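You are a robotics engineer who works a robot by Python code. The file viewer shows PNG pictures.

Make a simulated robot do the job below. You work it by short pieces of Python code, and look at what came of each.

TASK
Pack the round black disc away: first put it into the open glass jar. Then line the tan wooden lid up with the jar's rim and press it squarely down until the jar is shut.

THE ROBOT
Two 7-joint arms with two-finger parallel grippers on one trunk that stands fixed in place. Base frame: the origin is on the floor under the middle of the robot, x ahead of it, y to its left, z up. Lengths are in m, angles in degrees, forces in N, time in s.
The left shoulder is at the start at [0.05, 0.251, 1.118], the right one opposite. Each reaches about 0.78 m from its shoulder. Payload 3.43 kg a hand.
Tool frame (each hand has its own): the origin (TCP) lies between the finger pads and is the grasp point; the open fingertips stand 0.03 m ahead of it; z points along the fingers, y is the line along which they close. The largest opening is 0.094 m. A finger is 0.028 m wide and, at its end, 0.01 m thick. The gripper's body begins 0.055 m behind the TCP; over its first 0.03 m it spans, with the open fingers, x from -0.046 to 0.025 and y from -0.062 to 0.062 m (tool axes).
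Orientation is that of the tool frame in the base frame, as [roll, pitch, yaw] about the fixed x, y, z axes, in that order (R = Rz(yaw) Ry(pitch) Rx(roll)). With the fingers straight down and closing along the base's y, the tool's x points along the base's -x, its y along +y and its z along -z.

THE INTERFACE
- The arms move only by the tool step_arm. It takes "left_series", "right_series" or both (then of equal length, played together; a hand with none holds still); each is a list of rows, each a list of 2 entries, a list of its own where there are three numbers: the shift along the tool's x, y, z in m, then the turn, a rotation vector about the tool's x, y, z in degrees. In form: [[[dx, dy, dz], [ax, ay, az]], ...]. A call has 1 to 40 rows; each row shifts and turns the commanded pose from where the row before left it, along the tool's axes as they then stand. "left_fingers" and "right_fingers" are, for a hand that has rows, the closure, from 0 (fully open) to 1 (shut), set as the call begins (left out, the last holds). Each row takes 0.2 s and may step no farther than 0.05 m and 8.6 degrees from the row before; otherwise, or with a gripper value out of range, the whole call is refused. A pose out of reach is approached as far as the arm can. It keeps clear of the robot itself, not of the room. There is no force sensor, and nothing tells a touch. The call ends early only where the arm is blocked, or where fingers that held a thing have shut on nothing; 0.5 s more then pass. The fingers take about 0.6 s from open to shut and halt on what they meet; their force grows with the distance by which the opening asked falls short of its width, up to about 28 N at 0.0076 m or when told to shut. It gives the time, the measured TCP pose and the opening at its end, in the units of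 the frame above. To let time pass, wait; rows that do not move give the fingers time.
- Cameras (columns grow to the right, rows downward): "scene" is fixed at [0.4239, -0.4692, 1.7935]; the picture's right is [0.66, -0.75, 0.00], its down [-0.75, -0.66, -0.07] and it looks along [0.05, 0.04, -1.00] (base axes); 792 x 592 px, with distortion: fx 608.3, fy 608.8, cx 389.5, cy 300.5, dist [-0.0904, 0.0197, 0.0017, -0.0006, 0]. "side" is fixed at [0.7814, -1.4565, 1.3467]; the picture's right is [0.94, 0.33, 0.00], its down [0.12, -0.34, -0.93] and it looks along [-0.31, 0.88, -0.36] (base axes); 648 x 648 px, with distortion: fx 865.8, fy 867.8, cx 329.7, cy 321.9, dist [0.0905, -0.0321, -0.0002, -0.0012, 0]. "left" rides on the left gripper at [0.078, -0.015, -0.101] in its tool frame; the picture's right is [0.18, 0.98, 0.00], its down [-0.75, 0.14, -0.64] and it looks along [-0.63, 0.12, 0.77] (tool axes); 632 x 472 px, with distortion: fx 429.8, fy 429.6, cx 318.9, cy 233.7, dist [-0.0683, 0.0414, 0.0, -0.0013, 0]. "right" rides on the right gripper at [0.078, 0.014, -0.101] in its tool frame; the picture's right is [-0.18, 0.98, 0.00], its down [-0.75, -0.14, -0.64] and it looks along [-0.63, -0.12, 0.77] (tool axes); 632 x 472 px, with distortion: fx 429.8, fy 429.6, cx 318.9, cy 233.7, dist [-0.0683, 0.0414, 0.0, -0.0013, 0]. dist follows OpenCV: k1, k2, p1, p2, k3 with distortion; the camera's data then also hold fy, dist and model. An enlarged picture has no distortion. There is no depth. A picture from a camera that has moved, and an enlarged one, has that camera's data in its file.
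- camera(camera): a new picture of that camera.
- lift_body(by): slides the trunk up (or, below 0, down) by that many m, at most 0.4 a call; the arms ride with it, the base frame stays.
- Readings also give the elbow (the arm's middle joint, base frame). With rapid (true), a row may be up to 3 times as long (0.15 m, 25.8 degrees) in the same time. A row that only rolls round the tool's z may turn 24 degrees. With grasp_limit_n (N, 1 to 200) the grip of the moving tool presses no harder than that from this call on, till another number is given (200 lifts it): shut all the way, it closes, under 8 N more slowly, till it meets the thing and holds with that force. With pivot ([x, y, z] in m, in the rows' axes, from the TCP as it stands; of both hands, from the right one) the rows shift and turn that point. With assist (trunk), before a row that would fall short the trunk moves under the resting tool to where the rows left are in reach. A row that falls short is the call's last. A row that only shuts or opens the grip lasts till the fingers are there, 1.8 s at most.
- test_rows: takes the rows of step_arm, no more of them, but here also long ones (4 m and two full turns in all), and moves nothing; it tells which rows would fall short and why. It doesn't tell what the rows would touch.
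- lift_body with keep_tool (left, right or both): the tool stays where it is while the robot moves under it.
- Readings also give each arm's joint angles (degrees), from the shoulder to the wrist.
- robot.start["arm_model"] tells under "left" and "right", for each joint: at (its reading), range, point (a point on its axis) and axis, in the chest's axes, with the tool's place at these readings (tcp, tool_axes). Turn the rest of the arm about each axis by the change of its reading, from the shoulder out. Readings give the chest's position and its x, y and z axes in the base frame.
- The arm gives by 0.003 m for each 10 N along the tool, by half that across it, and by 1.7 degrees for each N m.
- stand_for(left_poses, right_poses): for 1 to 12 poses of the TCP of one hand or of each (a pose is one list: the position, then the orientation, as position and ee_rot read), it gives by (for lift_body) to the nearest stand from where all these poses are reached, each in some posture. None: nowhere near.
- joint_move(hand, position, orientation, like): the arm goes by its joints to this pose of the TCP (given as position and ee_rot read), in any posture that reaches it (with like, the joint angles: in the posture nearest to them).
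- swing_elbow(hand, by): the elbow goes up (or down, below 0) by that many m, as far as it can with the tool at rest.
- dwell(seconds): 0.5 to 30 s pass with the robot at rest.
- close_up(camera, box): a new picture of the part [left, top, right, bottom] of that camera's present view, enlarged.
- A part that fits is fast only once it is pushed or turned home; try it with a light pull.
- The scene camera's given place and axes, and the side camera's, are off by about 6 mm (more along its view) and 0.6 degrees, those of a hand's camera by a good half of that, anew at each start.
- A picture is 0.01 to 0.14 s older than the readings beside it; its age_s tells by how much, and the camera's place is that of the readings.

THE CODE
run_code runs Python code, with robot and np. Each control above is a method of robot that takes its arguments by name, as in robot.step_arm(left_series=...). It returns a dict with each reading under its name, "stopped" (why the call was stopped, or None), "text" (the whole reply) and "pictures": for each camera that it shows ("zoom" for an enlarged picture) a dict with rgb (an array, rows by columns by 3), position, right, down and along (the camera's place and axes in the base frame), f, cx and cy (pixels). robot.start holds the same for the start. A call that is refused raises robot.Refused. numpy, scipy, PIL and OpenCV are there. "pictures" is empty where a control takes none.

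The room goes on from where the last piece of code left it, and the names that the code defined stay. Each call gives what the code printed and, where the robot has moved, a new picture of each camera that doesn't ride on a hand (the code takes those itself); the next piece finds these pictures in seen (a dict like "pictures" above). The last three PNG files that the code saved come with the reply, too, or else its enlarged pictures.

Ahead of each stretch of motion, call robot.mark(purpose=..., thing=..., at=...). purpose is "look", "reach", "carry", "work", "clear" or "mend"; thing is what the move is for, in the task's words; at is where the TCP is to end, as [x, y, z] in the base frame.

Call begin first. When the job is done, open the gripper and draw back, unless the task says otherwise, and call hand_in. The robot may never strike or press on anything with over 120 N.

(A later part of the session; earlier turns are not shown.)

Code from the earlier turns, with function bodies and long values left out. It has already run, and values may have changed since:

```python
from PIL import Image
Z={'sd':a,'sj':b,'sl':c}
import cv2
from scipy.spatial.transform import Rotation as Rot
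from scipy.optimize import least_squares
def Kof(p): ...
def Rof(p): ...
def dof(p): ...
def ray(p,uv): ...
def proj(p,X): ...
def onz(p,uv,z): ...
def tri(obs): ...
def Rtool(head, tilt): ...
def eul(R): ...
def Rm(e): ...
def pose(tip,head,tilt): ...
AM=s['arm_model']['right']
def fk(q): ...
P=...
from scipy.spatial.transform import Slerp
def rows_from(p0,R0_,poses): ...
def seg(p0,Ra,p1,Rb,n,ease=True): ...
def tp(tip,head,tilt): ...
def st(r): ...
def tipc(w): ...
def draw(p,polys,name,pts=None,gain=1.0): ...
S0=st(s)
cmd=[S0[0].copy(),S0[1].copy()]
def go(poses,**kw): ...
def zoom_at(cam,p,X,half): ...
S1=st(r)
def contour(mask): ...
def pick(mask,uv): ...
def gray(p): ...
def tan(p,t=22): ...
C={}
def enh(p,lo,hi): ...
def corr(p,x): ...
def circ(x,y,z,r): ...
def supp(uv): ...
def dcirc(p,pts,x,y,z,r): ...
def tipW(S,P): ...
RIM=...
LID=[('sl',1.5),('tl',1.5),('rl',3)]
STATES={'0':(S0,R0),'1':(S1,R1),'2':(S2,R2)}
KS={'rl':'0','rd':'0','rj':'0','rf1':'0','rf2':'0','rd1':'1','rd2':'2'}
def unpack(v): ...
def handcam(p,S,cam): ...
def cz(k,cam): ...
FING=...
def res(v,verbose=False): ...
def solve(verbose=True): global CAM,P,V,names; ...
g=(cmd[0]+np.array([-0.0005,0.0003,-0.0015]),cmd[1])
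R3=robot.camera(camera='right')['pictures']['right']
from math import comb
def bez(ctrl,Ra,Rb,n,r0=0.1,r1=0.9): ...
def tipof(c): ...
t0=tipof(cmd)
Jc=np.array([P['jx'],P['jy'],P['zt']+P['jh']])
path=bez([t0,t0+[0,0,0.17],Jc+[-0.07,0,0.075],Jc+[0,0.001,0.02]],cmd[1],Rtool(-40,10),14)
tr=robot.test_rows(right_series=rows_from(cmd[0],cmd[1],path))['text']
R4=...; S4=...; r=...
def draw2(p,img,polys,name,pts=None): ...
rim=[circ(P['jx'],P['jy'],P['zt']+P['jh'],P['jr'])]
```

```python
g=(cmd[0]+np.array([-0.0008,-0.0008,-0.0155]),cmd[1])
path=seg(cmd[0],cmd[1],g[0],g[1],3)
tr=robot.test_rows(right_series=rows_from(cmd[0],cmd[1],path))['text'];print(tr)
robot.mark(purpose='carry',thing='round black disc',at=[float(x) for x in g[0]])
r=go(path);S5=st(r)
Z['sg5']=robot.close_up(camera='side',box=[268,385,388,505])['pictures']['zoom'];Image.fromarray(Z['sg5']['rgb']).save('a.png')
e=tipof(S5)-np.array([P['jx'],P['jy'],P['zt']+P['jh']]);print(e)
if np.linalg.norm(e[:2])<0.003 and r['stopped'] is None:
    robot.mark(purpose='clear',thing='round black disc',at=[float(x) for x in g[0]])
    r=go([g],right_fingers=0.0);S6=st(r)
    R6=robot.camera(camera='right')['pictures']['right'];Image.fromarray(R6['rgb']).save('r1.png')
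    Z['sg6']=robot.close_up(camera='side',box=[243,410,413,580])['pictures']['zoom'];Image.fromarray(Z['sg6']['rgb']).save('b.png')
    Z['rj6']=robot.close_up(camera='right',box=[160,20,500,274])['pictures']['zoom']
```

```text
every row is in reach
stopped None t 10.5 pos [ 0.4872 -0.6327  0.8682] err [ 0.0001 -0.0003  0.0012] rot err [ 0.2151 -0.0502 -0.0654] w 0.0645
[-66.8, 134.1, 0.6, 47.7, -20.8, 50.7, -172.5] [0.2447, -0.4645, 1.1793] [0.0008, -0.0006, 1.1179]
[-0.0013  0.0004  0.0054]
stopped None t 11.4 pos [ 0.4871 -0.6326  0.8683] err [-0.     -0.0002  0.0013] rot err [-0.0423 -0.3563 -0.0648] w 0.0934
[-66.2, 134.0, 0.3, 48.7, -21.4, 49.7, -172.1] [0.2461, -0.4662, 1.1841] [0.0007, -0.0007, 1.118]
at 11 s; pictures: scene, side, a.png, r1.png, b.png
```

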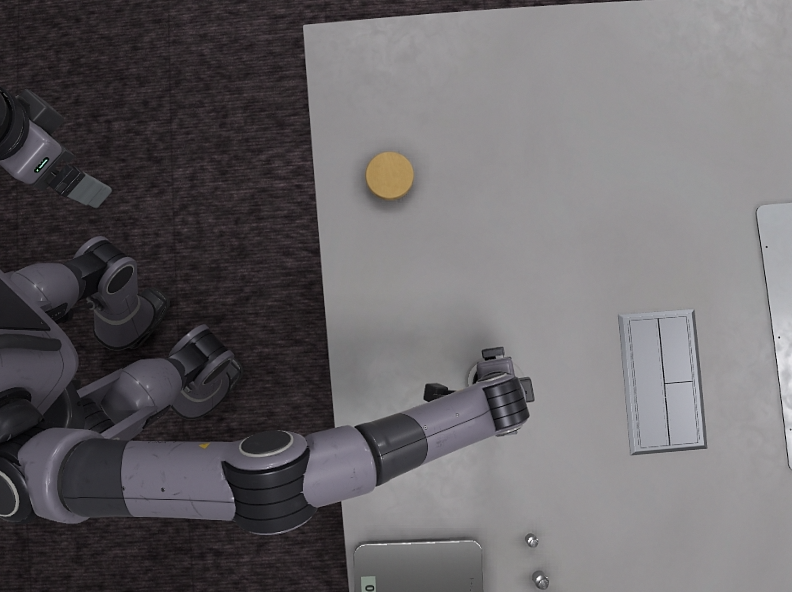

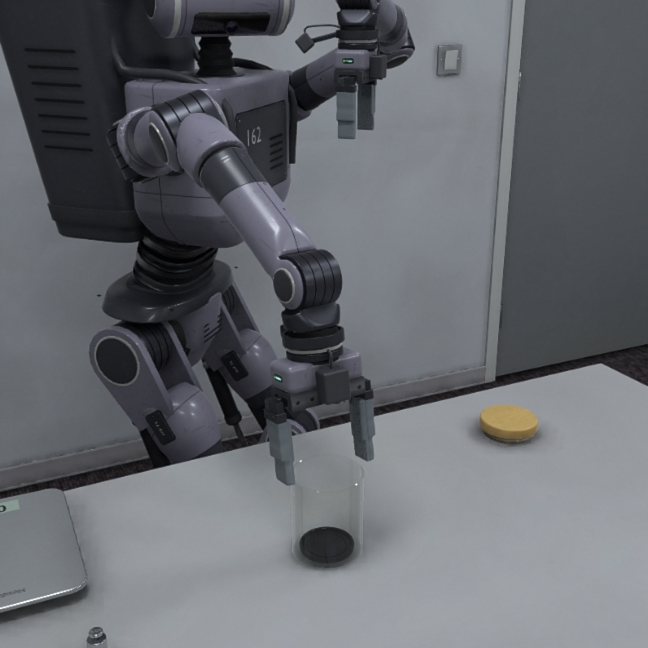

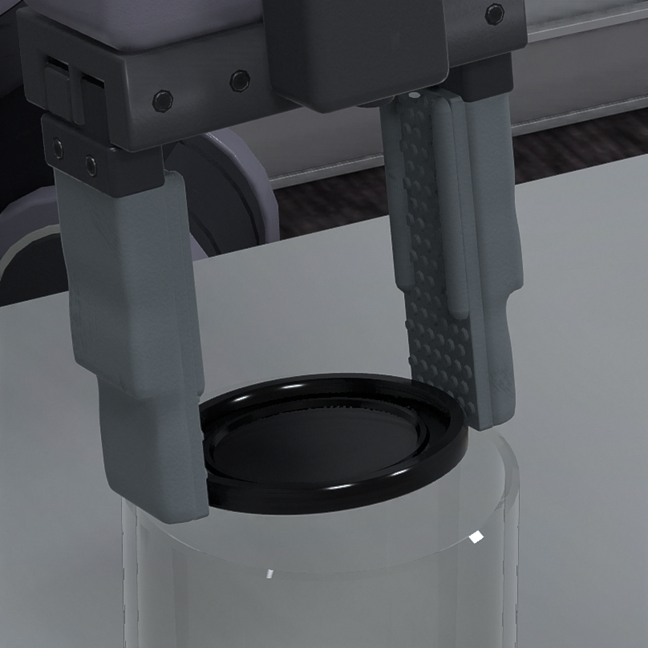

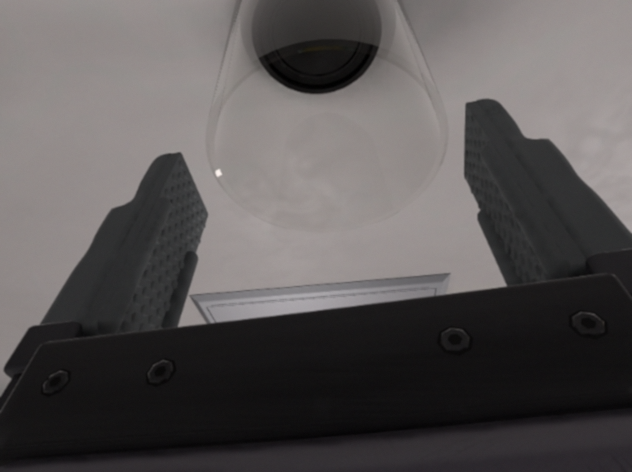

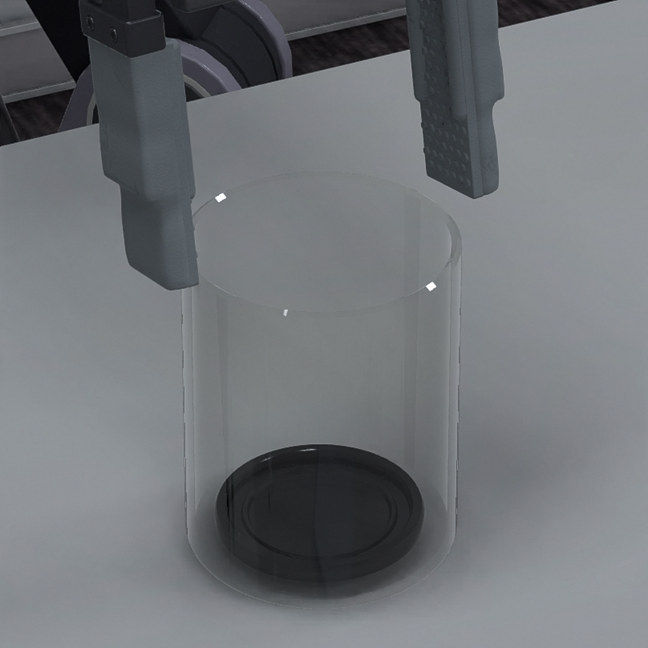

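```python
Z['sg6']=robot.close_up(camera='side',box=[243,410,413,580])['pictures']['zoom'];Image.fromarray(enh(Z['sg6'],20,160)).save('a.png')
Z['rj6']=robot.close_up(camera='right',box=[160,20,500,274])['pictures']['zoom'];Image.fromarray(enh(Z['rj6'],100,165)).save('b.png')
Z['sj6']=robot.close_up(camera='side',box=[258,440,398,580])['pictures']['zoom'];Image.fromarray(enh(Z['sj6'],80,150)).save('c.png')
CH=np.array([0.0007,-0.0007,1.118])
def ik(p,R,q0,fix=None):
    def f(q):
        pp,RR,pts=fk(q);o=[(pp+CH-p)*1000,Rot.from_matrix(RR@R.T).as_rotvec(degrees=True)*3,(q-q0)*0.002]
        if fix is not None:o.append([(q[fix[0]]-fix[1])*0.5])
        return np.concatenate(o)
    z=least_squares(f,q0);return z.x,np.abs(z.fun[:6]).max(),fk(z.x)[2][3]+CH
qn=np.array(r['right_joint angles'])
Lc=np.array([P['lx'],P['ly'],P['zt']+0.015])
def follow(path,q):
    for p,R in path:q,e,el=ik(p,R,q)
    return q,e,el
for hl,hj,tl in((-10,-45,22),(-20,-55,22),(-30,-65,22),(-40,-70,25)):
    a=tp(Lc,hl,tl);b=tp(Jc,hj,tl)
    q,e,el=follow(seg(cmd[0],cmd[1],*a,10),qn);print(hl,tl,'lid',q.round(0),round(e,2),el)
    q,e,el=follow(seg(*a,*b,10),q);print(hj,tl,'jar',q.round(0),round(e,2),el)
    for j1 in(-60,-40,-20,0,20):
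        q,e,el=ik(*b,q,(0,j1));print('    ',q.round(0),round(e,2),el)
```

```text
-10 22 lid [ -83.  176.    7.   51.  -23.   25. -155.] 0.0 [ 0.3482 -0.268   1.1329]
-45 22 jar [ -58.  139.  -12.   67.  -24.   26. -159.] 0.0 [ 0.2476 -0.4521  1.2184]
     [ -60.  144.  -20.   67.   -2.   25. -173.] 0.0 [ 0.2658 -0.4313  1.2205]
     [ -56.  130.    0.   68.  -51.   31. -144.] 1.01 [ 0.2198 -0.4805  1.2079]
     [ -55.  129.    0.   69.  -52.   31. -143.] 2.24 [ 0.2169 -0.4822  1.2091]
     [ -54.  129.    0.   70.  -54.   30. -142.] 3.49 [ 0.2139 -0.4839  1.2101]
     [ -54.  128.    0.   71.  -55.   30. -141.] 4.76 [ 0.2108 -0.4856  1.2111]
-20 22 lid [ -84.  180.    2.   49.  -21.   28. -143.] 0.0 [ 0.3488 -0.2486  1.1295]
-55 22 jar [ -60.  143.  -15.   66.  -21.   27. -148.] 0.0 [ 0.2638 -0.435   1.218 ]
     [ -60.  143.  -14.   66.  -22.   27. -147.] 0.0 [ 0.2624 -0.4367  1.2179]
     [ -58.  132.    0.   67.  -53.   33. -130.] 1.07 [ 0.2306 -0.4719  1.2084]
     [ -57.  132.    0.   68.  -54.   33. -129.] 2.25 [ 0.228  -0.4735  1.2098]
     [ -56.  131.    0.   69.  -56.   33. -128.] 3.43 [ 0.2253 -0.4751  1.211 ]
     [ -55.  131.    0.   70.  -57.   32. -128.] 4.63 [ 0.2225 -0.4767  1.2122]
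-30 22 lid [ -86.  184.   -2.   45.  -18.   32. -132.] 0.0 [ 0.3484 -0.2331  1.1213]
-65 22 jar [ -63.  147.  -17.   64.  -17.   30. -138.] 0.0 [ 0.2778 -0.4199  1.2136]
     [ -60.  136.   -0.   64.  -51.   37. -120.] 0.03 [ 0.2452 -0.4605  1.2052]
     [ -60.  135.    0.   65.  -53.   36. -119.] 1.17 [ 0.2424 -0.4624  1.2067]
     [ -59.  135.    0.   66.  -54.   36. -118.] 2.31 [ 0.2399 -0.464   1.2084]
     [ -58.  134.    0.   67.  -55.   36. -117.] 3.45 [ 0.2374 -0.4655  1.2099]
     [ -58.  134.    0.   68.  -57.   35. -117.] 4.59 [ 0.2348 -0.4671  1.2113]
-40 25 lid [ -87.  189.  -10.   44.  -16.   34. -119.] 0.0 [ 0.3461 -0.2104  1.1135]
-70 25 jar [ -64.  151.  -21.   66.  -17.   27. -130.] 0.0 [ 0.2892 -0.4031  1.2139]
     [ -61.  137.   -0.   66.  -58.   36. -108.] 0.04 [ 0.2496 -0.4556  1.2067]
     [ -60.  136.    0.   67.  -60.   36. -107.] 1.13 [ 0.247  -0.4575  1.2082]
     [ -59.  136.    0.   68.  -61.   36. -106.] 2.22 [ 0.2447 -0.459   1.2098]
     [ -59.  135.    0.   69.  -62.   36. -105.] 3.31 [ 0.2423 -0.4605  1.2113]
     [ -58.  135.    0.   69.  -63.   35. -105.] 4.41 [ 0.2399 -0.462   1.2127]
at 11 s; pictures: a.png, b.png, c.png
```

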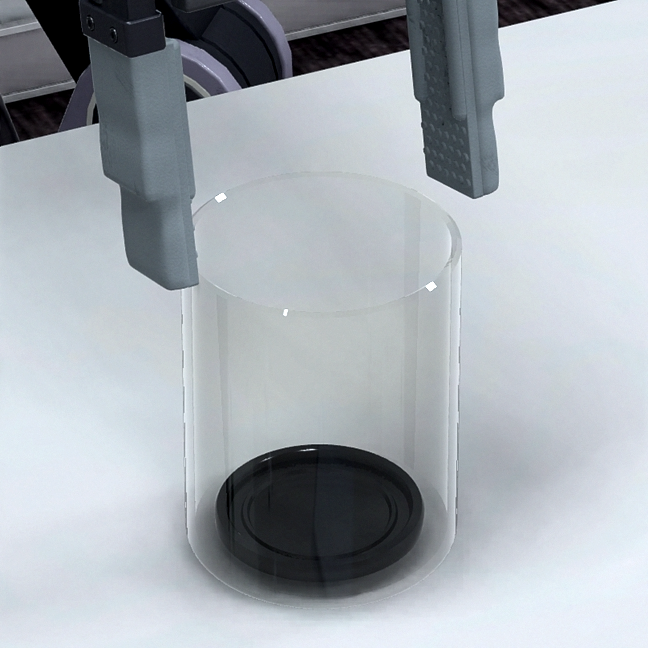

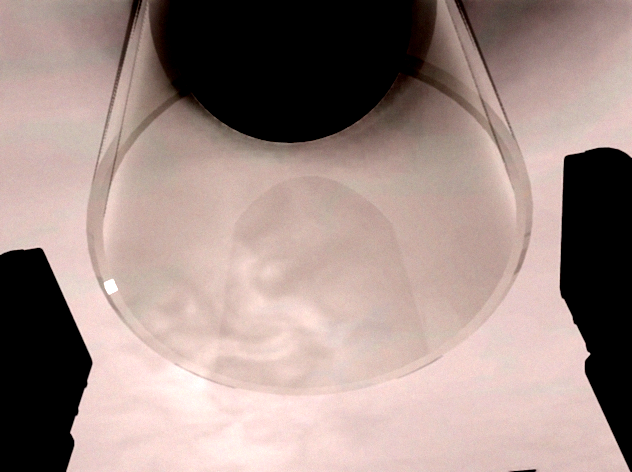

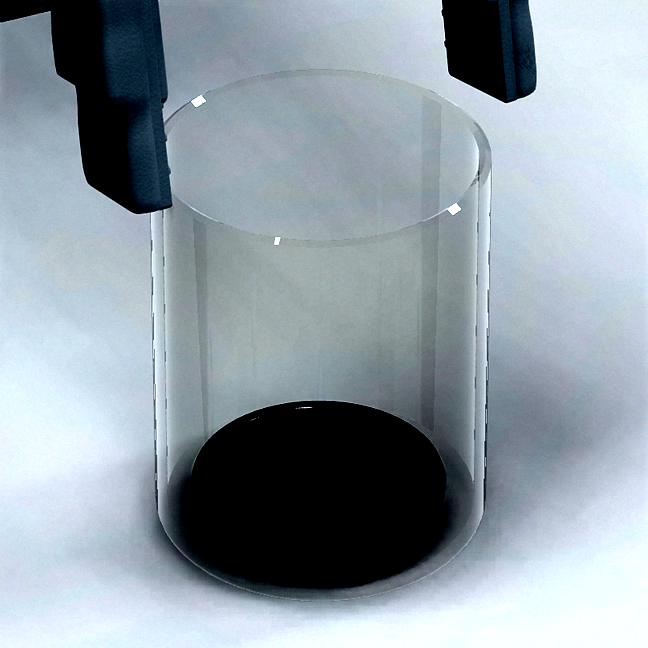

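```python
t0=tipof(cmd);Lpre=Lc+[-0.012,0,0.045]
def tst(path): 
    return robot.test_rows(right_series=rows_from(cmd[0],cmd[1],path))
path=bez([t0,t0+[0,0,0.07],Lpre+[-.03,0,0.1],Lpre],cmd[1],Rtool(-15,22),16)
x=tst(path);print(x['text'],x.keys())
for back in(0.08,0.12,0.16,0.2,0.25,0.3):
    path=bez([t0,t0+[-back,0.05,0.07],Lpre+[-.1-back,-0.12,0.1],Lpre],cmd[1],Rtool(-15,22),22,0.02,0.4)
    print(back,np.array([tipof(c) for c in path]).min(0),tst(path+[tp(Lc,-15,22)])['text'][:420])
```

```text
right hand would fall short: row 11, 12, 13, 14, 15, 16 (row 11: joint 1, 2 at its end (1 is at the shoulder); short by 0.014 m and 1.0 degrees; another posture of the arm reaches the last pose; with assist the robot looks for a place from which the rows are in reach) dict_keys(['stopped', 'text', 'right hand would fall short', 'pictures'])
0.08 [ 0.4536 -0.6347  0.789 ] right hand would fall short: row 16, 17, 18, 19, 20, 21, 23 (row 16: joint 1, 2 at its end (1 is at the shoulder); short by 0.008 m and 0.0 degrees; another posture of the arm reaches the last pose; with assist the robot looks for a place from which the rows are in reach)
0.12 [ 0.4274 -0.6349  0.789 ] right hand would fall short: row 17, 18, 19, 20, 21, 23 (row 17: joint 1, 2 at its end (1 is at the shoulder); short by 0.027 m and 0.0 degrees; another posture of the arm reaches the last pose; with assist the robot looks for a place from which the rows are in reach)
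0.16 [ 0.3989 -0.635   0.789 ] right hand would fall short: row 17, 18, 19, 20, 21, 23 (row 17: joint 1, 2 at its end (1 is at the shoulder); short by 0.023 m and 0.0 degrees; another posture of the arm reaches the last pose; with assist the robot looks for a place from which the rows are in reach)
0.2 [ 0.3716 -0.6351  0.789 ] right hand would fall short: row 17, 18, 19, 20, 21, 23 (row 17: joint 1, 2 at its end (1 is at the shoulder); short by 0.019 m and 0.0 degrees; another posture of the arm reaches the last pose; with assist the robot looks for a place from which the rows are in reach)
0.25 [ 0.3343 -0.6351  0.789 ] right hand would fall short: row 17, 18, 19, 20, 21, 22, 23 (row 17: joint 1, 2 at its end (1 is at the shoulder); short by 0.014 m and 0.0 degrees; another posture of the arm reaches the last pose; with assist the robot looks for a place from which the rows are in reach)
0.3 [ 0.2973 -0.6352  0.789 ] right hand would fall short: row 17, 18, 19, 20, 21, 22, 23 (row 17: joint 1, 2 at its end (1 is at the shoulder); short by 0.009 m and 0.0 degrees; another posture of the arm reaches the last pose; with assist the robot looks for a place from which the rows are in reach)
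at 11 s; pictures: scene, side
```

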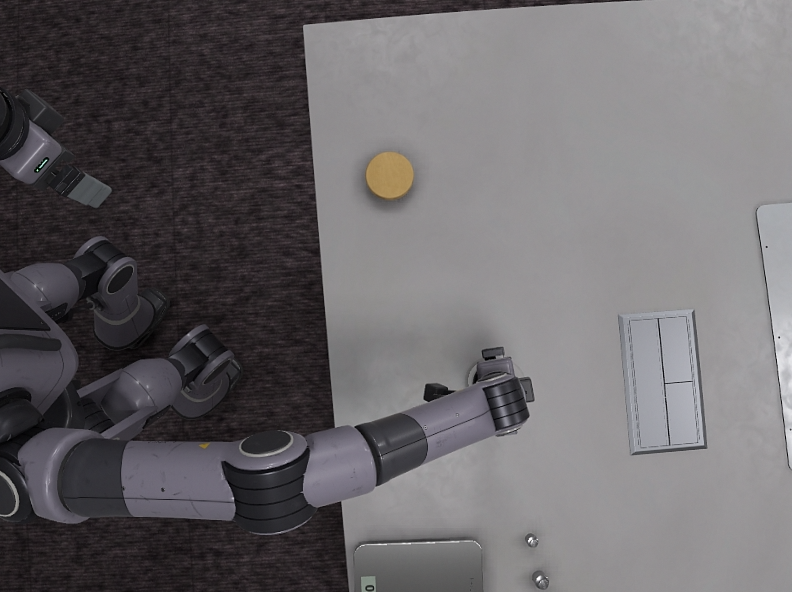

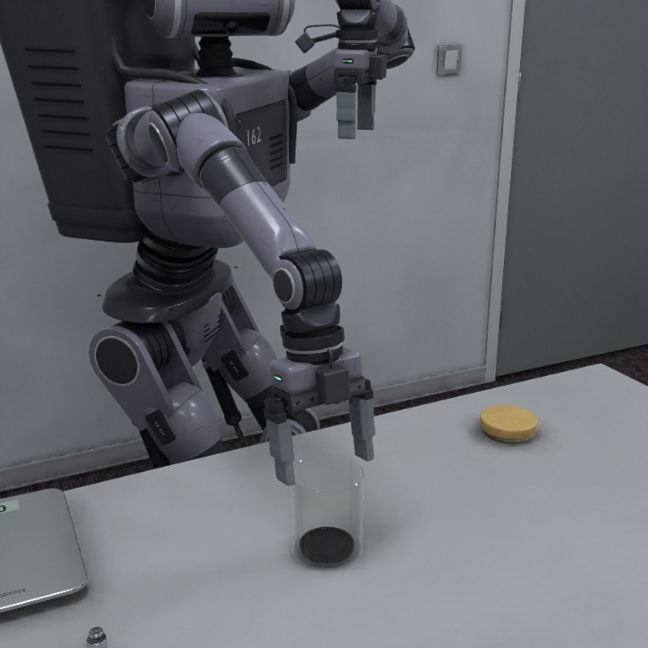

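```python
def ikel(p,R,q0,ez):
    def f(q):
        pp,RR,pts=fk(q);return np.concatenate([(pp+CH-p)*1000,Rot.from_matrix(RR@R.T).as_rotvec(degrees=True)*3,[(pts[3][2]+CH[2]-ez)*100]])
    z=least_squares(f,q0);return z.x,np.abs(z.fun[:6]).max(),fk(z.x)[2][3]+CH
def jpath(qa,qb,n=11):
    out=[]
    for t in np.linspace(0,1,n):
        p,R,_=fk(qa+(qb-qa)*t);out.append(np.r_[p+CH,np.degrees(np.arccos(-R[2,2]))])
    return np.array(out)
def dev(Pp,a,b):
    d=b-a;t=np.clip((Pp[:,:3]-a)@d/(d@d),0,1);return np.linalg.norm(Pp[:,:3]-a-t[:,None]*d,axis=1).max()
qB=np.array([80,20,-90,50,-80,50,-130.])
for hl in(-10,-20):
  a=tp(Lc+[-.02,0,.1],hl,22)
  for ez in(1.0,1.05,1.1,1.15,1.19):
    q,e,el=ikel(*a,qB,ez);Pp=jpath(qn,q);print(hl,ez,q.round(0),round(e,2),el,round(dev(Pp,cmd[0],a[0]),3),Pp[:,2].min().round(3))
print(Pp)
for hj in(-45,-60):
  for ez in(1.0,1.05,1.1,1.15,1.19):
    q,e,el=ikel(*tp(Jc,hj,22),np.array([80,60,-90,60,-80,50,-130.]),ez);print('jar',hj,q.round(0),round(e,2),el)
```

```text
-10 1.0 [  61.   28.  -51.   70. -136.   85. -141.] 0.0 [ 0.2936 -0.3785  1.    ] 0.26 0.687
-10 1.05 [  74.   33.  -75.   70. -120.   75. -134.] 0.0 [ 0.3005 -0.3999  1.05  ] 0.265 0.688
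-10 1.1 [  87.   34.  -98.   70. -106.   65. -129.] 0.0 [ 0.3076 -0.4024  1.1   ] 0.275 0.681
-10 1.15 [  99.   30. -122.   70.  -91.   53. -127.] 0.0 [ 0.3146 -0.3871  1.15  ] 0.289 0.66
-10 1.19 [ 108.   23. -142.   70.  -74.   42. -129.] 0.0 [ 0.3203 -0.3571  1.19  ] 0.304 0.631
-20 1.0 [  62.   26.  -52.   68. -140.   87. -131.] 0.0 [ 0.2989 -0.3678  1.    ] 0.269 0.679
-20 1.05 [  74.   31.  -75.   68. -123.   78. -123.] 0.0 [ 0.3064 -0.3896  1.05  ] 0.273 0.681
-20 1.1 [  87.   32.  -98.   68. -108.   68. -118.] 0.0 [ 0.3134 -0.3919  1.1   ] 0.282 0.674
-20 1.15 [  99.   28. -122.   68.  -93.   57. -116.] 0.0 [ 0.32   -0.3761  1.15  ] 0.295 0.653
-20 1.19 [ 108.   21. -142.   68.  -75.   45. -117.] 0.0 [ 0.3248 -0.3449  1.19  ] 0.312 0.624
[[ 0.4872 -0.6342  0.8682 10.2859]
 [ 0.3915 -0.7386  0.9118 14.7171]
 [ 0.2903 -0.7827  0.8868 12.8473]
 [ 0.2265 -0.7662  0.8103  7.2956]
 [ 0.221  -0.6993  0.7193  8.8122]
 [ 0.2673 -0.6001  0.6506 17.0614]
 [ 0.3422 -0.4901  0.6241 23.005 ]
 [ 0.4221 -0.3901  0.6406 23.5119]
 [ 0.4952 -0.3154  0.6902 17.7182]
 [ 0.5609 -0.2738  0.7661 10.5469]
 [ 0.62   -0.2639  0.8718 22.    ]]
jar -45 [  35.   59.  -16.   67. -134.   81. -147.] 0.0 [ 0.1569 -0.5043  1.    ]
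jar -45 [  49.   69.  -47.   67. -118.   71. -139.] 0.0 [ 0.1502 -0.5247  1.05  ]
jar -45 [  81.   73.  -94.   67. -103.   61. -135.] 0.0 [ 0.1559 -0.5303  1.1   ]
jar -45 [ 112.   67. -141.   67.  -86.   49. -134.] 0.0 [ 0.174  -0.5215  1.15  ]
jar -45 [ 122.   57. -168.   67.  -66.   37. -138.] 0.0 [ 0.2021 -0.4985  1.19  ]
jar -60 [  40.   57.  -20.   65. -140.   85. -131.] 0.0 [ 0.1724 -0.4972  1.    ]
jar -60 [  54.   66.  -52.   65. -122.   76. -123.] 0.0 [ 0.166  -0.5184  1.05  ]
jar -60 [  83.   70.  -96.   65. -107.   66. -118.] 0.0 [ 0.172  -0.5237  1.1   ]
jar -60 [ 109.   64. -139.   65.  -89.   54. -116.] 0.0 [ 0.19   -0.5136  1.15  ]
jar -60 [ 119.   53. -167.   65.  -68.   42. -119.] 0.0 [ 0.2183 -0.4878  1.19  ]
at 11 s; pictures: none, as the robot has not moved
```

```python
AX=np.array(AM['axis']);AX/=np.linalg.norm(AX,axis=1,keepdims=True);PT=np.array(AM['point']);AT=np.array(AM['at']);TA=np.array(AM['tool_axes']).T;TC=np.array(AM['tcp'])
KX=[np.array([[0,-a[2],a[1]],[a[2],0,-a[0]],[-a[1],a[0],0]]) for a in AX]
def fkv(Q):
    Q=np.atleast_2d(Q);n=len(Q);R=np.tile(np.eye(3),(n,1,1));t=np.zeros((n,3));pts=[];axs=[]
    for i in range(7):
        pts.append(R@PT[i]+t+CH);axs.append(R@AX[i]);a=np.radians(Q[:,i]-AT[i])[:,None,None]
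        M=np.eye(3)+np.sin(a)*KX[i]+(1-np.cos(a))*(KX[i]@KX[i])
        t=t+np.einsum('nij,nj->ni',R,PT[i]-M@PT[i]);R=R@M
    return R@TC+t+CH,R@TA,np.stack(pts,1),np.stack(axs,1)
LO,HI=np.array(AM['range']).T
from scipy.optimize import lsq_linear,minimize
def sim(path,q):
    q=q.copy()
    for p,R in path:
        for it in range(3):
            pp,RR,pts,ax=fkv(q);Jm=np.vstack([np.cross(ax[0],pp[0]-pts[0]).T,0.3*ax[0].T])
            e=np.r_[p-pp[0],0.3*Rot.from_matrix(R@RR[0].T).as_rotvec()]
            d=lsq_linear(np.vstack([Jm,0.004*np.eye(7)]),np.r_[e,np.zeros(7)],bounds=(np.radians(LO-q),np.radians(HI-q)),method='bvls').x
            q+=np.degrees(d)
    return q
print(sim(seg(S0[0],S0[1],S1[0],S1[1],14),AT).round(0))
def plen(Pp): return np.linalg.norm(np.diff(Pp,axis=0),axis=1).sum()
def rlen(RR): return np.arccos(np.clip((np.einsum('nij,nij->n',RR[1:],RR[:-1])-1)/2,-1,1)).sum()
goal=tp(Lc+[-.012,0,.045],-15,22);T_=np.linspace(0,1,17)[:,None]
def cost(qb,qa):
    Pp,RR,pts,_=fkv(qa+(qb-qa)*T_)
    c=plen(np.vstack([Pp,goal[0]]))+0.08*rlen(np.concatenate([RR,goal[1][None]]))
    c+=5*np.maximum(0,min(Pp[0,2],Pp[-1,2])-0.03-Pp[:,2]).sum()+5*np.maximum(0,0.86-Pp[:,2]).sum()
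    return c
def bestb(qa):
    z=minimize(lambda x:cost(x*50,qa),np.array([60,65,-70,85,-90,60,-130.])/50,bounds=[(a/50,b/50) for a,b in[(35,130),(10,78),(-135,20),(45,125),(-150,0),(25,105),(-155,-60)]],method='SLSQP');return z.x*50,z.fun
for via,h,tl in(([.42,-.53,.90],-30,25),([.38,-.53,.90],-30,22),([.45,-.53,.90],-25,35),([.42,-.47,.90],-20,25),([.46,-.5,.90],-25,25),([.42,-.58,.90],-35,25),([.38,-.45,.90],-20,22)):
    pa=bez([t0,t0+[0,0,0.06],via],cmd[1],Rtool(h,tl),8);qa=sim(pa,qn);qb,c=bestb(qa)
    l1=plen(np.array([cmd[0]]+[x[0] for x in pa]));Pp=fkv(qa+(qb-qa)*T_)[0]
    print(via,qa.round(0),qb.round(0),round(c+l1,3),round(l1+plen(np.vstack([Pp,goal[0]])),3),Pp[-1],round(dev(Pp,Pp[0],Pp[-1]),3))
print(np.linalg.norm(goal[0]-cmd[0]))
```

```text
[ -31.   64.   36.   86. -112.   91. -159.]
[0.42, -0.53, 0.9] [ -27.  147.  -27.  110.  -54.   10. -140.] [  35.   49.   -5.   94. -128.  103. -155.] 0.606 0.568 [ 0.4913 -0.4587  0.9421] 0.019
[0.38, -0.53, 0.9] [ -21.  147.  -32.  114.  -47.   11. -151.] [  35.   69.  -20.   94. -108.   89. -148.] 0.635 0.597 [ 0.4667 -0.4827  0.9351] 0.016
[0.45, -0.53, 0.9] [ -30.  147.  -28.  109.  -27.   -5. -172.] [  35.   55.  -13.   85. -117.   85. -155.] 0.582 0.522 [ 0.5232 -0.4651  0.9123] 0.015
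[0.42, -0.47, 0.9] [ -24.  147.  -21.  117.  -80.   11. -121.] [  35.   53.  -13.  109. -129.  105. -143.] 0.634 0.623 [ 0.4701 -0.4056  0.9561] 0.033
[0.46, -0.5, 0.9] [ -31.  147.  -18.  105.  -56.   14. -140.] [  35.   43.   -1.   98. -134.  105. -155.] 0.628 0.593 [ 0.5007 -0.4327  0.9558] 0.04
[0.42, -0.58, 0.9] [ -28.  144.  -30.  101.  -35.   13. -158.] [  35.   59.   -8.   83. -117.   94. -155.] 0.608 0.557 [ 0.4868 -0.519   0.9331] 0.011
[0.38, -0.45, 0.9] [ -18.  147.  -24.  125.  -86.   14. -116.] [  35.   59.  -19.  116. -123.  103. -135.] 0.655 0.646 [ 0.4441 -0.3853  0.9516] 0.026
0.3966692623654791
at 11 s; pictures: none, as the robot has not moved
```

```python
HP=np.array([[x,y,0.03] for x in(-.014,.014) for y in(-.06,.06)]+[[x,y,-0.055] for x in(-.046,.025) for y in(-.062,.062)]+[[0.1,0.014,-0.085]])
def info(qa,qb):
    Pp,RR,pts,_=fkv(qa+(qb-qa)*T_);H=Pp[:,None]+np.einsum('nij,kj->nki',RR,HP)
    return Pp,np.degrees(np.arccos(-RR[:,2,2])),H[...,2].min(),np.degrees(rlen(RR)),pts[:,3]
for via,h,tl in(([.49,-.60,.88],-40,20),([.50,-.56,.89],-35,25),([.48,-.56,.89],-35,30),([.46,-.56,.89],-35,30),([.49,-.54,.89],-30,35),([.51,-.53,.89],-30,35),([.48,-.56,.89],-45,35),([.47,-.55,.89],-40,22)):
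    pa=bez([t0,t0+[0,0,0.05],via],cmd[1],Rtool(h,tl),8);qa=sim(pa,qn);qb,c=bestb(qa)
    l1=plen(np.array([cmd[0]]+[x[0] for x in pa]));Pp,ti,zm,rl,el=info(qa,qb)
    print(via,h,tl,qa.round(0),qb.round(0),round(c+l1,3),round(l1+plen(np.vstack([Pp,goal[0]])),3),Pp[-1],round(dev(Pp,Pp[0],Pp[-1]),3),ti[::4].round(0),round(zm,3),round(rl))
```

```text
[0.49, -0.6, 0.88] -40 20 [ -46.  141.  -14.   76.  -28.   30. -159.] [  35.   77.  -18.   93. -104.   84. -155.] 0.706 0.649 [ 0.4607 -0.5283  0.9812] 0.091 [20. 15. 14. 17. 24.] 0.875 34
[0.5, -0.56, 0.89] -35 25 [ -43.  147.  -17.   87.  -31.   19. -155.] [  35.   31.   20.   89. -141.  105. -155.] 0.658 0.561 [ 0.5153 -0.4706  0.9438] 0.057 [25. 21. 26. 32. 34.] 0.877 37
[0.48, -0.56, 0.89] -35 30 [ -38.  147.  -20.   96.  -58.   10. -129.] [  35.   32.   12.   93. -145.  105. -155.] 0.618 0.549 [ 0.5183 -0.4561  0.9434] 0.038 [30. 26. 29. 31. 30.] 0.877 26
[0.46, -0.56, 0.89] -35 30 [ -35.  147.  -23.  101.  -68.    8. -121.] [  35.   36.    7.   94. -143.  105. -155.] 0.608 0.554 [ 0.5143 -0.4544  0.9447] 0.028 [30. 27. 29. 30. 27.] 0.877 22
[0.49, -0.54, 0.89] -30 35 [ -38.  147.  -19.  101. -119.    8.  -73.] [  35.   78.  -31.  116. -127.   67. -128.] 0.725 0.651 [ 0.4858 -0.4293  0.9692] 0.078 [35. 41. 41. 41. 43.] 0.882 32
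[0.51, -0.53, 0.89] -30 35 [ -40.  146.  -14.   98. -104.   10.  -87.] [  35.   78.  -28.  115. -123.   69. -132.] 0.749 0.678 [ 0.4834 -0.4356  0.9774] 0.095 [35. 38. 38. 37. 41.] 0.882 32
[0.48, -0.56, 0.89] -45 35 [ -39.  147.  -17.  100. -103.   17.  -75.] [  35.   30.   10.  103. -150.  105. -155.] 0.686 0.612 [ 0.5196 -0.426   0.9775] 0.057 [35. 39. 40. 38. 36.] 0.882 32
[0.47, -0.55, 0.89] -40 22 [ -39.  147.  -18.   93.  -39.   21. -143.] [  35.   32.   15.   90. -140.  105. -155.] 0.641 0.553 [ 0.5179 -0.4531  0.9412] 0.039 [22. 18. 24. 30. 32.] 0.874 35
at 11 s; pictures: none, as the robot has not moved
```

```python
pa=bez([t0,t0+[0,0,0.05],[.445,-.555,.90]],cmd[1],Rtool(-38,23),7,0.0,0.9)
tr=tst(pa)['text'];print(tr,sim(pa,qn).round(0))
if 'every row is in reach' in tr:
    robot.mark(purpose='clear',thing='open glass jar',at=[float(x) for x in pa[-1][0]])
    r=go(pa);S7=st(r);qa=np.array(r['right_joint angles'])
    for j1,j6 in((35,95),(45,95),(55,95),(65,95),(80,90)):
        z=minimize(lambda x:cost(x*50,qa),np.array([60,65,-70,85,-90,60,-130.])/50,bounds=[(a/50,b/50) for a,b in[(j1,130),(10,70),(-135,20),(45,125),(-145,0),(25,j6),(-155,-60)]],method='SLSQP');qb=z.x*50
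        Pp,ti,zm,rl,el=info(qa,qb);print(qb.round(0),round(z.fun,3),round(plen(np.vstack([Pp,goal[0]])),3),Pp[-1],round(dev(Pp,Pp[0],Pp[-1]),3),ti[::4].round(0),round(zm,3),round(rl),el[-1])
```

```text
every row is in reach [ -33.  147.  -23.   99.  -39.   18. -147.]
stopped None t 13.0 pos [ 0.4351 -0.5491  0.9287] err [-0.0007 -0.0013  0.0011] rot err [ 0.0616  0.0788 -0.    ] w 0.0934
[-27.1, 134.3, -14.8, 98.4, -68.4, 29.3, -127.8] [0.1577, -0.4651, 1.293] [0.0007, -0.0007, 1.1178]
[  35.   56.   -8.   95. -125.   95. -152.] 0.494 0.453 [ 0.5005 -0.4755  0.9577] 0.031 [23. 22. 22. 24. 26.] 0.888 21 [ 0.1646 -0.4958  0.9898]
[  45.   68.  -25.   98. -115.   94. -149.] 0.538 0.502 [ 0.4759 -0.4766  0.9793] 0.05 [23. 21. 19. 19. 22.] 0.895 26 [ 0.148  -0.5245  1.0462]
[  55.   70.  -39.  100. -112.   92. -144.] 0.581 0.537 [ 0.4798 -0.4553  0.9818] 0.061 [23. 21. 18. 18. 22.] 0.888 31 [ 0.1527 -0.5272  1.0656]
[  65.   70.  -51.  102. -110.   90. -139.] 0.624 0.57 [ 0.4845 -0.4323  0.982 ] 0.071 [23. 20. 17. 17. 22.] 0.875 39 [ 0.1616 -0.5261  1.08  ]
[  80.   70.  -68.  103. -106.   88. -134.] 0.689 0.62 [ 0.4857 -0.4095  0.9938] 0.082 [23. 20. 16. 17. 22.] 0.865 50 [ 0.1694 -0.5251  1.1046]
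at 13 s; pictures: scene, side
```

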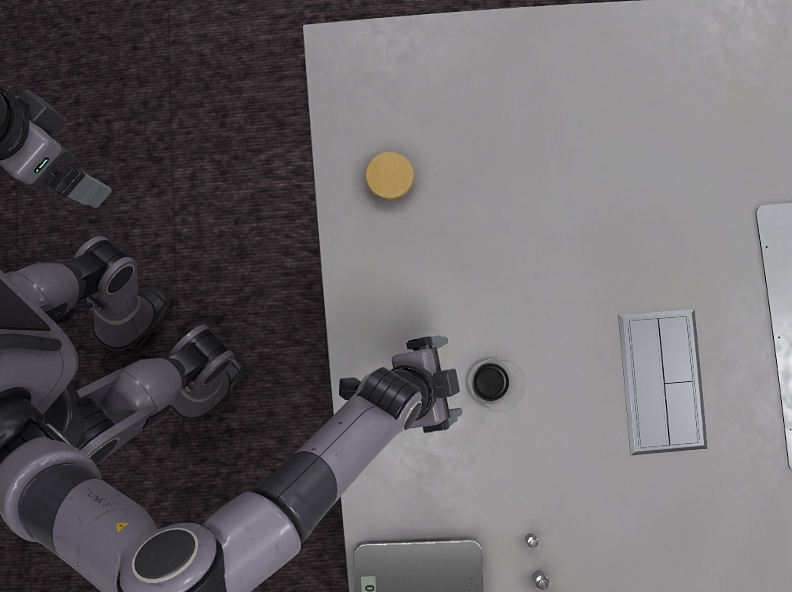

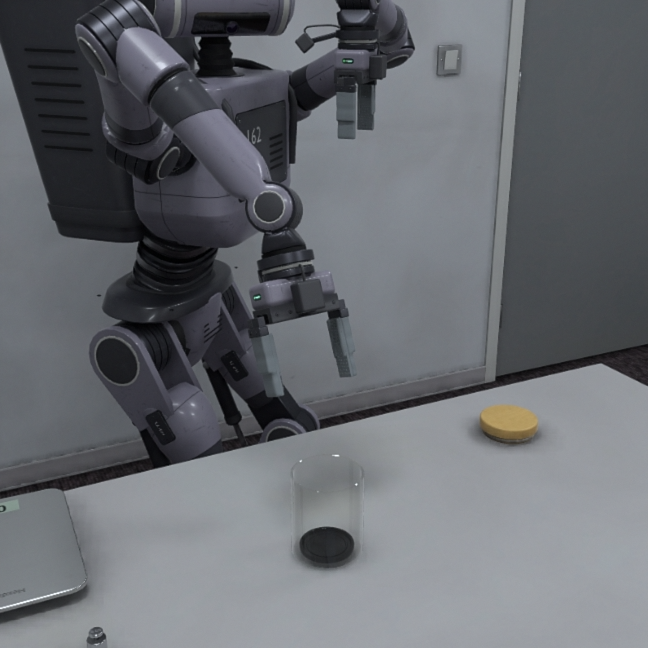

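```python
R7=robot.camera(camera='right')['pictures']['right']
Z['rj7']=zoom_at('right',R7,Jc,125)
z=minimize(lambda x:cost(x*50,qa),np.array([60,65,-70,85,-90,60,-130.])/50,bounds=[(a/50,b/50) for a,b in[(35,130),(10,70),(-135,20),(45,125),(-145,0),(25,95),(-150,-60)]],method='SLSQP');qb=z.x*50
Pp,ti,zm,rl,el=info(qa,qb);print(qb.round(0),Pp[::2],zm)
pb,Rb,_,_=fkv(qb);pb=pb[0];Rb=Rot.from_matrix(Rb[0]).as_matrix();print(eul(Rb))
q1=sim(seg(pb,Rb,*tp(Lc,-15,22),10),qb);q2=sim(seg(*tp(Lc,-15,22),*tp(Jc,-55,22),10),q1);print(q1.round(0),q2.round(0))
robot.mark(purpose='reach',thing='tan wooden lid',at=[float(x) for x in tp(Lc,-15,22)[0]])
try:
    r=robot.joint_move(hand='right',position=[float(x) for x in pb],orientation=[float(x) for x in eul(Rb)],like=[float(x) for x in qb])
    print(r['text']);S8=st(r);cmd[0],cmd[1]=pb.copy(),Rb.copy();print(S8[0]-pb)
except robot.Refused as e: print('refused',e)
```

```text
[  35.   56.   -9.   95. -125.   95. -150.] [[ 0.4357 -0.549   0.9284]
 [ 0.4231 -0.5631  0.9334]
 [ 0.4158 -0.5706  0.9333]
 [ 0.4151 -0.5712  0.9303]
 [ 0.4216 -0.5652  0.927 ]
 [ 0.4348 -0.5524  0.9259]
 [ 0.4535 -0.5329  0.9296]
 [ 0.4757 -0.507   0.9401]
 [ 0.4988 -0.475   0.9589]] 0.8876132148721017
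[171.8131  24.9186 156.6832]
[  53.   15.  -38.   50. -154.   73. -146.] [  37.   56.  -15.   66. -141.   85. -138.]
t: 16.0
left_position: [0.338, -0.0513, 1.1552]
left_ee_rot: [179.9, 0.0, 180.0]
left_grip_width: 0.0939
left_joint angles: [117.0, -1.8, -76.0, 79.6, -64.7, 106.3, -91.5]
left_elbow: [0.3132, 0.2203, 1.2561]
right_position: [0.4982, -0.4741, 0.9585]
right_ee_rot: [171.9, 25.2, 156.9]
right_grip_width: 0.0934
right_joint angles: [36.2, 59.0, -12.2, 95.2, -122.4, 92.6, -148.5]
right_elbow: [0.1558, -0.5063, 1.0049]
trunk travel left (down, up): [-0.333, 0.099]
chest position: [0.0009, -0.0005, 1.1166]
chest axes: [[1.0, 0.0, -0.0001], [0.0, 1.0, 0.0], [0.0001, 0.0, 1.0]]
[-0.0006  0.0009 -0.0004]
at 16 s; pictures: scene, side, 091_zoom.png
```

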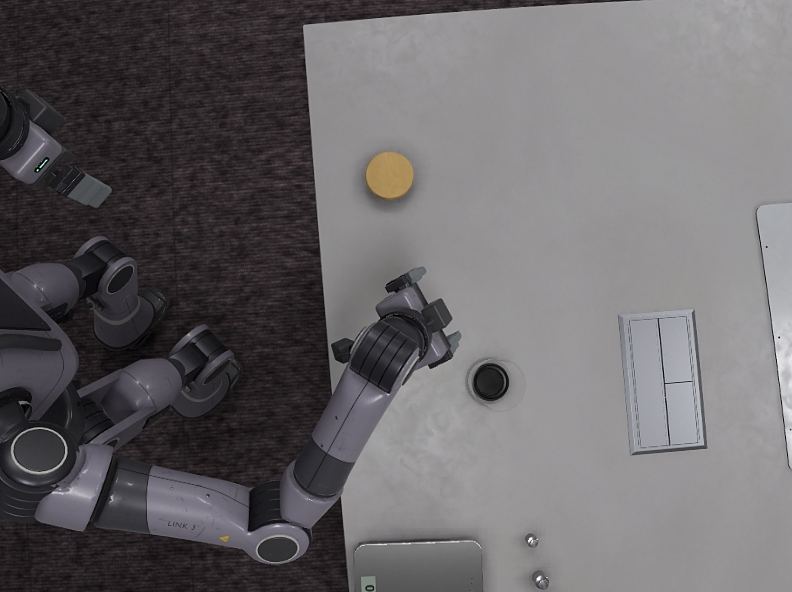

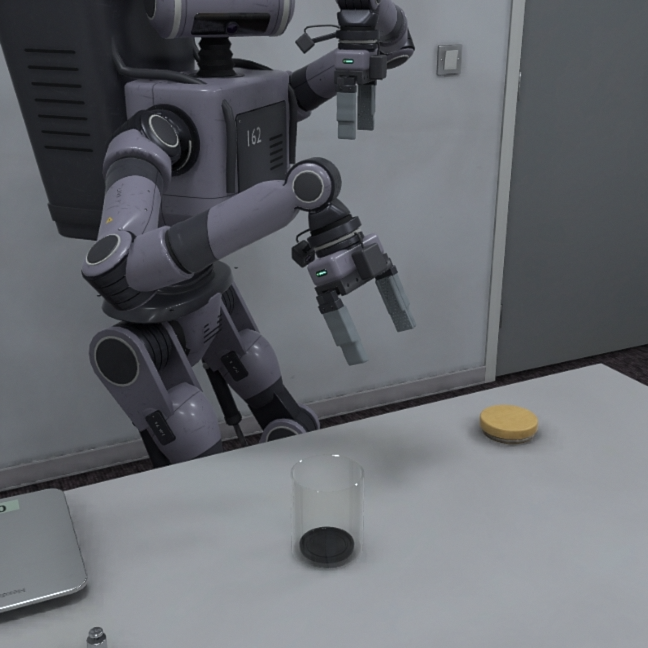

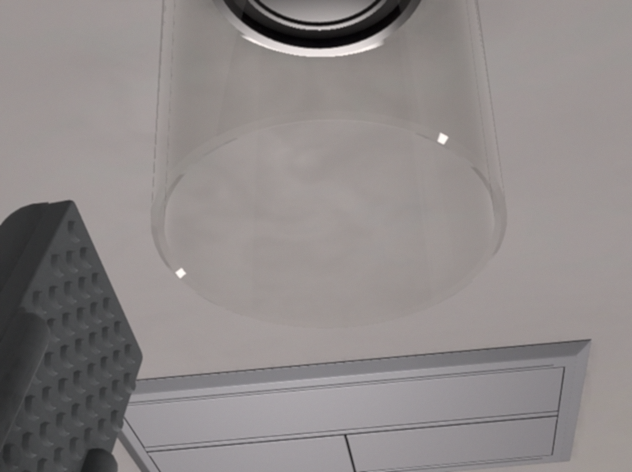

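```python
TL=20;HL=-12;HJ=-50
Lg=np.array([P['lx'],P['ly'],P['zt']+P['l0']+0.004])
Lpre=Lg-0.04*Rtool(HL,TL)[:,2]
t0=tipof(cmd)
pa=bez([t0,Lpre-0.07*Rtool(HL,TL)[:,2],Lpre],cmd[1],Rtool(HL,TL),12,0,0.85)
rest=seg(*pa[-1],*tp(Lg,HL,TL),3)+bez([Lg,Lg+[-.03,0,.16],Jc+[0,0.03,.13],Jc+[0,0,.03]],Rtool(HL,TL),Rtool(HJ,TL),18)+[tp(Jc+[0,0,.005],HJ,TL),tp(Jc+[0,0,-.012],HJ,TL)]
tr=tst(pa+rest)['text'];print(tr)
if 'every row is in reach' in tr:
    robot.mark(purpose='reach',thing='tan wooden lid',at=[float(x) for x in tp(Lg,HL,TL)[0]])
    r=go(pa);S9=st(r)
    R9=robot.camera(camera='right')['pictures']['right'];Image.fromarray(R9['rgb']).save('r1.png')
    Z['sg9']=robot.close_up(camera='side',box=[445,340,565,460])['pictures']['zoom'];draw(cz('sg9',CAM),[],'a.png',tipW(S9,P),1.3)
    Z['rl9']=robot.close_up(camera='right',box=[140,20,520,304])['pictures']['zoom'];Image.fromarray(Z['rl9']['rgb']).save('b.png')
    print(proj(cz('sg9',CAM),tipW(S9,P)))
```

```text
every row is in reach
stopped None t 18.8 pos [ 0.6282 -0.2624  0.8073] err [ 0.0011  0.0004 -0.0014] rot err [ 0.1129  0.0781 -0.1659] w 0.0934
[57.4, 21.9, -48.6, 57.9, -141.3, 78.3, -144.0] [0.2934, -0.3466, 0.9782] [0.0001, 0.0002, 1.1173]
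[[291.9524 383.6523]
 [197.184  392.2729]
 [415.6532 253.3991]
 [324.7323 263.1076]]
at 19 s; pictures: scene, side, r1.png, a.png, b.png
```

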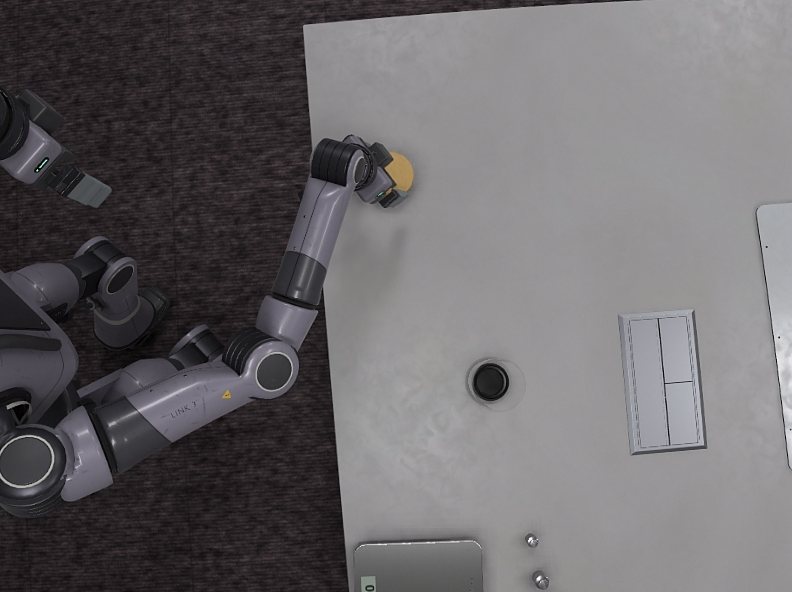

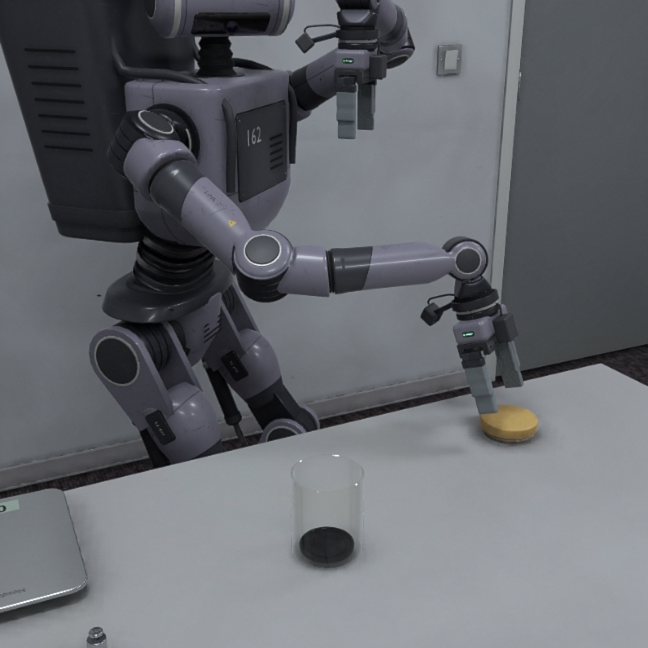

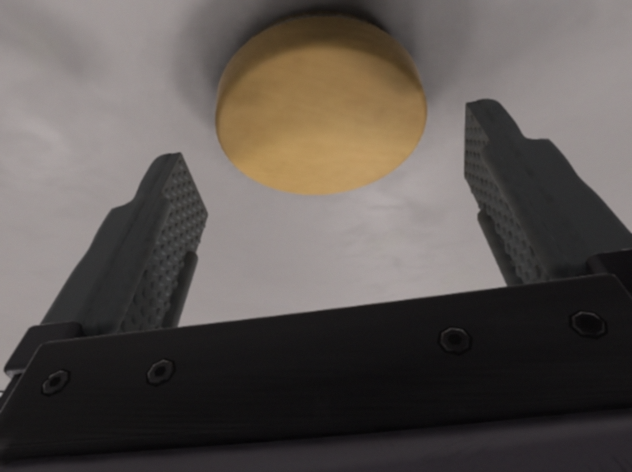

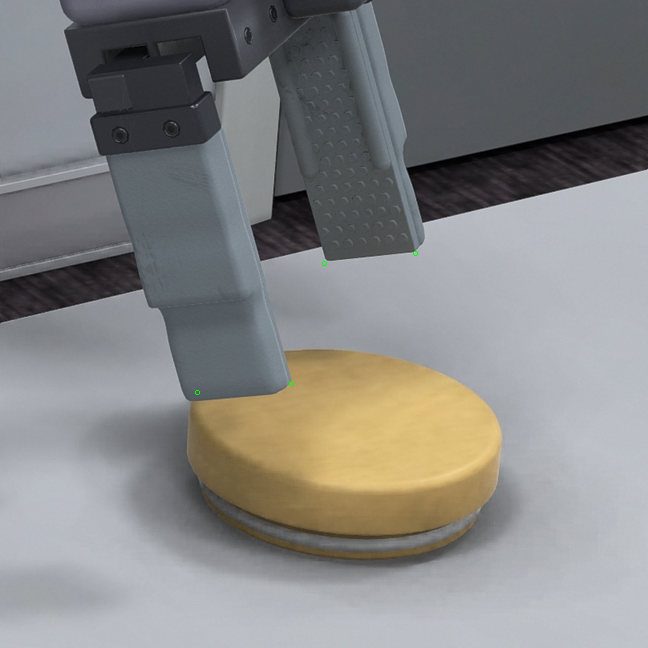

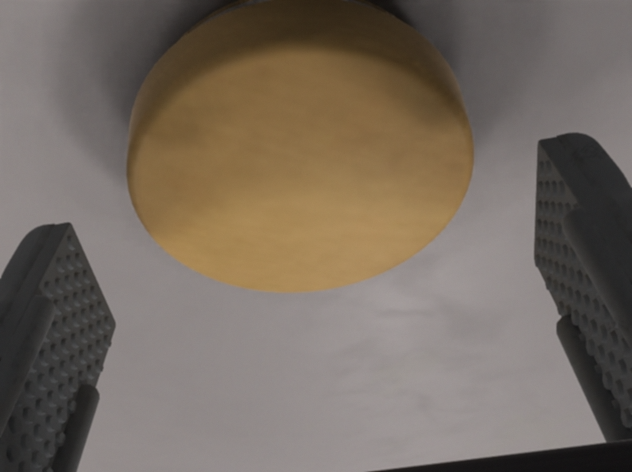

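```python
Z['rl9']=robot.close_up(camera='right',box=[175,0,465,217])['pictures']['zoom']
def tan2(p,t=0.22):
    a=cv2.GaussianBlur(p['rgb'].astype(float),(0,0),0.8);return ((a[...,0]-a[...,2])/(a[...,0]+8)>t)&(a[...,0]-a[...,2]>22)
C['rl9']=pick(tan2(Z['rl9'],.27),(316,236));print(C['rl9'].min(0),C['rl9'].max(0))
STATES.update({'6':(S6,R6),'7':(S7,R7),'9':(S9,R9)});KS.update(rl9='9',rj6='6',rj7='7')
LID.append(('rl9',2))
FING+=[('sg9','9',{0:(292,381),2:(417,252),3:(326,261)},1.5),('sj6','6',{0:(172,207.5),2:(507,103),3:(448,73)},1.5)]
RIM+=[('rj6',[(86,229),(532.5,210),(103,284),(108,295),(305,395),(441,357),(519,270),(179,93),(421,59),(489,111)],2),('rj7',[(151,222),(507,214),(175,273),(180,279),(441,133),(448,137),(330,328)],2)]
solve()
im=Z['rl9']['rgb'].copy();cv2.polylines(im,[cv2.convexHull(C['rl9'].astype(np.int32))],True,(255,0,0),1);Image.fromarray(im).save('a.png')
```

```text
[91. 40.] [544. 424.]
priort [-0.2 -1.3 -0.2  0.9 -0.3  0. ]
priors [ 0.4 -0.4 -0.   0.2  0.3  0.1]
priorr [-0.7  0.5  0.6  0.1 -0.4 -0. ]
noise [ 0.1 -1.1 -0.2 -0.5  0.8 -0.3  1.5  1.7  0.8  0.2 -0.1  0.   0.6 -1.2
 -0.3 -0.1 -0.1  0.  -0.7 -0.5  0.2  0.1  0.1 -0.  -0.9 -0.8 -1.5  0.
  0.   0.   0.8 -0.1  0.3 -0.   0.  -0.1 -0.7  0.2  0.9  0.   0.1 -0. ]
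noisec [-0.7  0.8 -1.6 -0.5 -0.2 -0.2 -0.1 -0.7 -0.3 -1.   0.9 -0.8 -0.1  0.6
 -0.5 -0.9 -1.2 -0.4 -1.4  0.5 -0.5]
pr [-0.1  0.6 -0.2  0.2]
fsg [-0.2  0.6 -0.3 -0.2 -0.1 -0.3]
fsg1 [-0.3 -0.7  0.5  0.1 -0.   0.6]
fsg2 [-0.9 -0.3  0.1  0.   0.7 -0.5]
frf1 [ 0.2  0.5  0.3 -0.3]
frf2 [-0.8 -0.5 -0.3 -0. ]
fsg4 [ 0.2 -0.   0.8  0. ]
fsg9 [ 1.2  0.3  0.3 -0.3  0.4  0.2]
fsj6 [-0.2 -0.8 -0.5 -0.2 -0.3  0. ]
sd [ 1.5  0.8 -0.3 -0.8 -0.7 -0.6 -0.1  1.6  0.3  0.1 -0.3 -0.8 -0.7 -0.7
 -0.1  0.3]
td [-0.8 -0.9 -0.3 -0.2  0.   0.2  0.2 -0.3  0.  -0.8 -1.  -1.2 -0.5 -0.5
 -0.2 -0.6]
rd1 [ 0.1  0.3  0.4  0.4  0.6  0.4  0.4  0.  -0.5 -0.3  0.4 -0.4  0.6  0.9
  0.6 -0.1]
rd2 [ 0.4  0.5  0.4  0.6  2.9  0.2  0.1 -0.2 -0.3 -2.5  0.8  0.8  1.7  1.7
 -3.6 -4.2]
sl [-0.3  0.1  0.7  0.6 -1.8 -1.   1.   0.7  0.6 -0.4  0.2 -0.1  0.1 -0.2
  0.3 -0.4]
tl [-0.  -0.   0.3 -0.1 -0.1  0.   0.9  0.5 -0.5 -0.7 -0.4 -0.4  0.2 -0.1
 -0.  -0.1]
rl [-0.4 -0.4  0.  -0.   0.4  0.1 -0.1 -0.3  0.2  0.2  0.2  0.2  0.4  0.2
  0.5 -0.3]
rl9 [-0.4 -0.2  0.2  0.2  0.2  0.2  0.1 -0.2 -0.3  0.   0.1 -2.8  1.5 -0.3
  0.5  0.2]
rimsj [ 0.2  0.4  0.3 -0.   1.   1.1  0.7  0.4  0.6]
rimtj [ 1.  -0.9 -1.4  1.7]
rimrj4 [ 0.4  0.2 -0.1]
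rimrj6 [ 1.4  0.4 -0.9 -0.7 -0.5  0.  -0.  -5.2  1.  -1.1]
rimrj7 [ 0.9  0.6 -0.2  0.1  0.5  0.3  0.5]
jb [-1.   0.9 -0.3 -1.4 -1.7]
plug [-0.2  0.5  0.1 -0.1 -0.5  0.3]
{'zt': (0.729, 0.0006), 'dx': (0.2712, 0.0004), 'dy': (-0.6259, 0.0004), 'dr': (0.0326, 0.0001), 'dh': (0.0059, 0.0004), 'jx': (0.4922, 0.0003), 'jy': (-0.6363, 0.0004), 'jh': (0.1039, 0.0004), 'jr': (0.0424, 0.0001), 'lx': (0.6498, 0.0005), 'ly': (-0.2684, 0.0005), 'lr': (0.0422, 0.0001), 'l0': (0.01, 0.0005), 'l1': (0.0253, 0.0005), 'pr': (0.0383, 0.0005), 'gap': (0.0018, 0.0002), 'fw': (0.014, 0.0001), 'tz': (0.0302, 0.0004)}
t [-0.001  -0.0051 -0.0014] [ 0.3173 -0.1002  0.0095]
s [ 0.0015 -0.0018 -0.0002] [0.0554 0.1054 0.0217]
r [-0.0016  0.0012  0.0023] [ 0.0259 -0.0732 -0.0099]
0 [ 0.304  -0.3491  1.0573]
1 [ 0.2699 -0.6311  0.8126]
2 [ 0.2721 -0.6264  0.7618]
4 [ 0.4892 -0.6324  0.8824]
6 [ 0.4866 -0.6331  0.8674]
7 [ 0.4356 -0.5491  0.9289]
9 [ 0.6278 -0.2623  0.8078]
at 19 s; pictures: a.png
```

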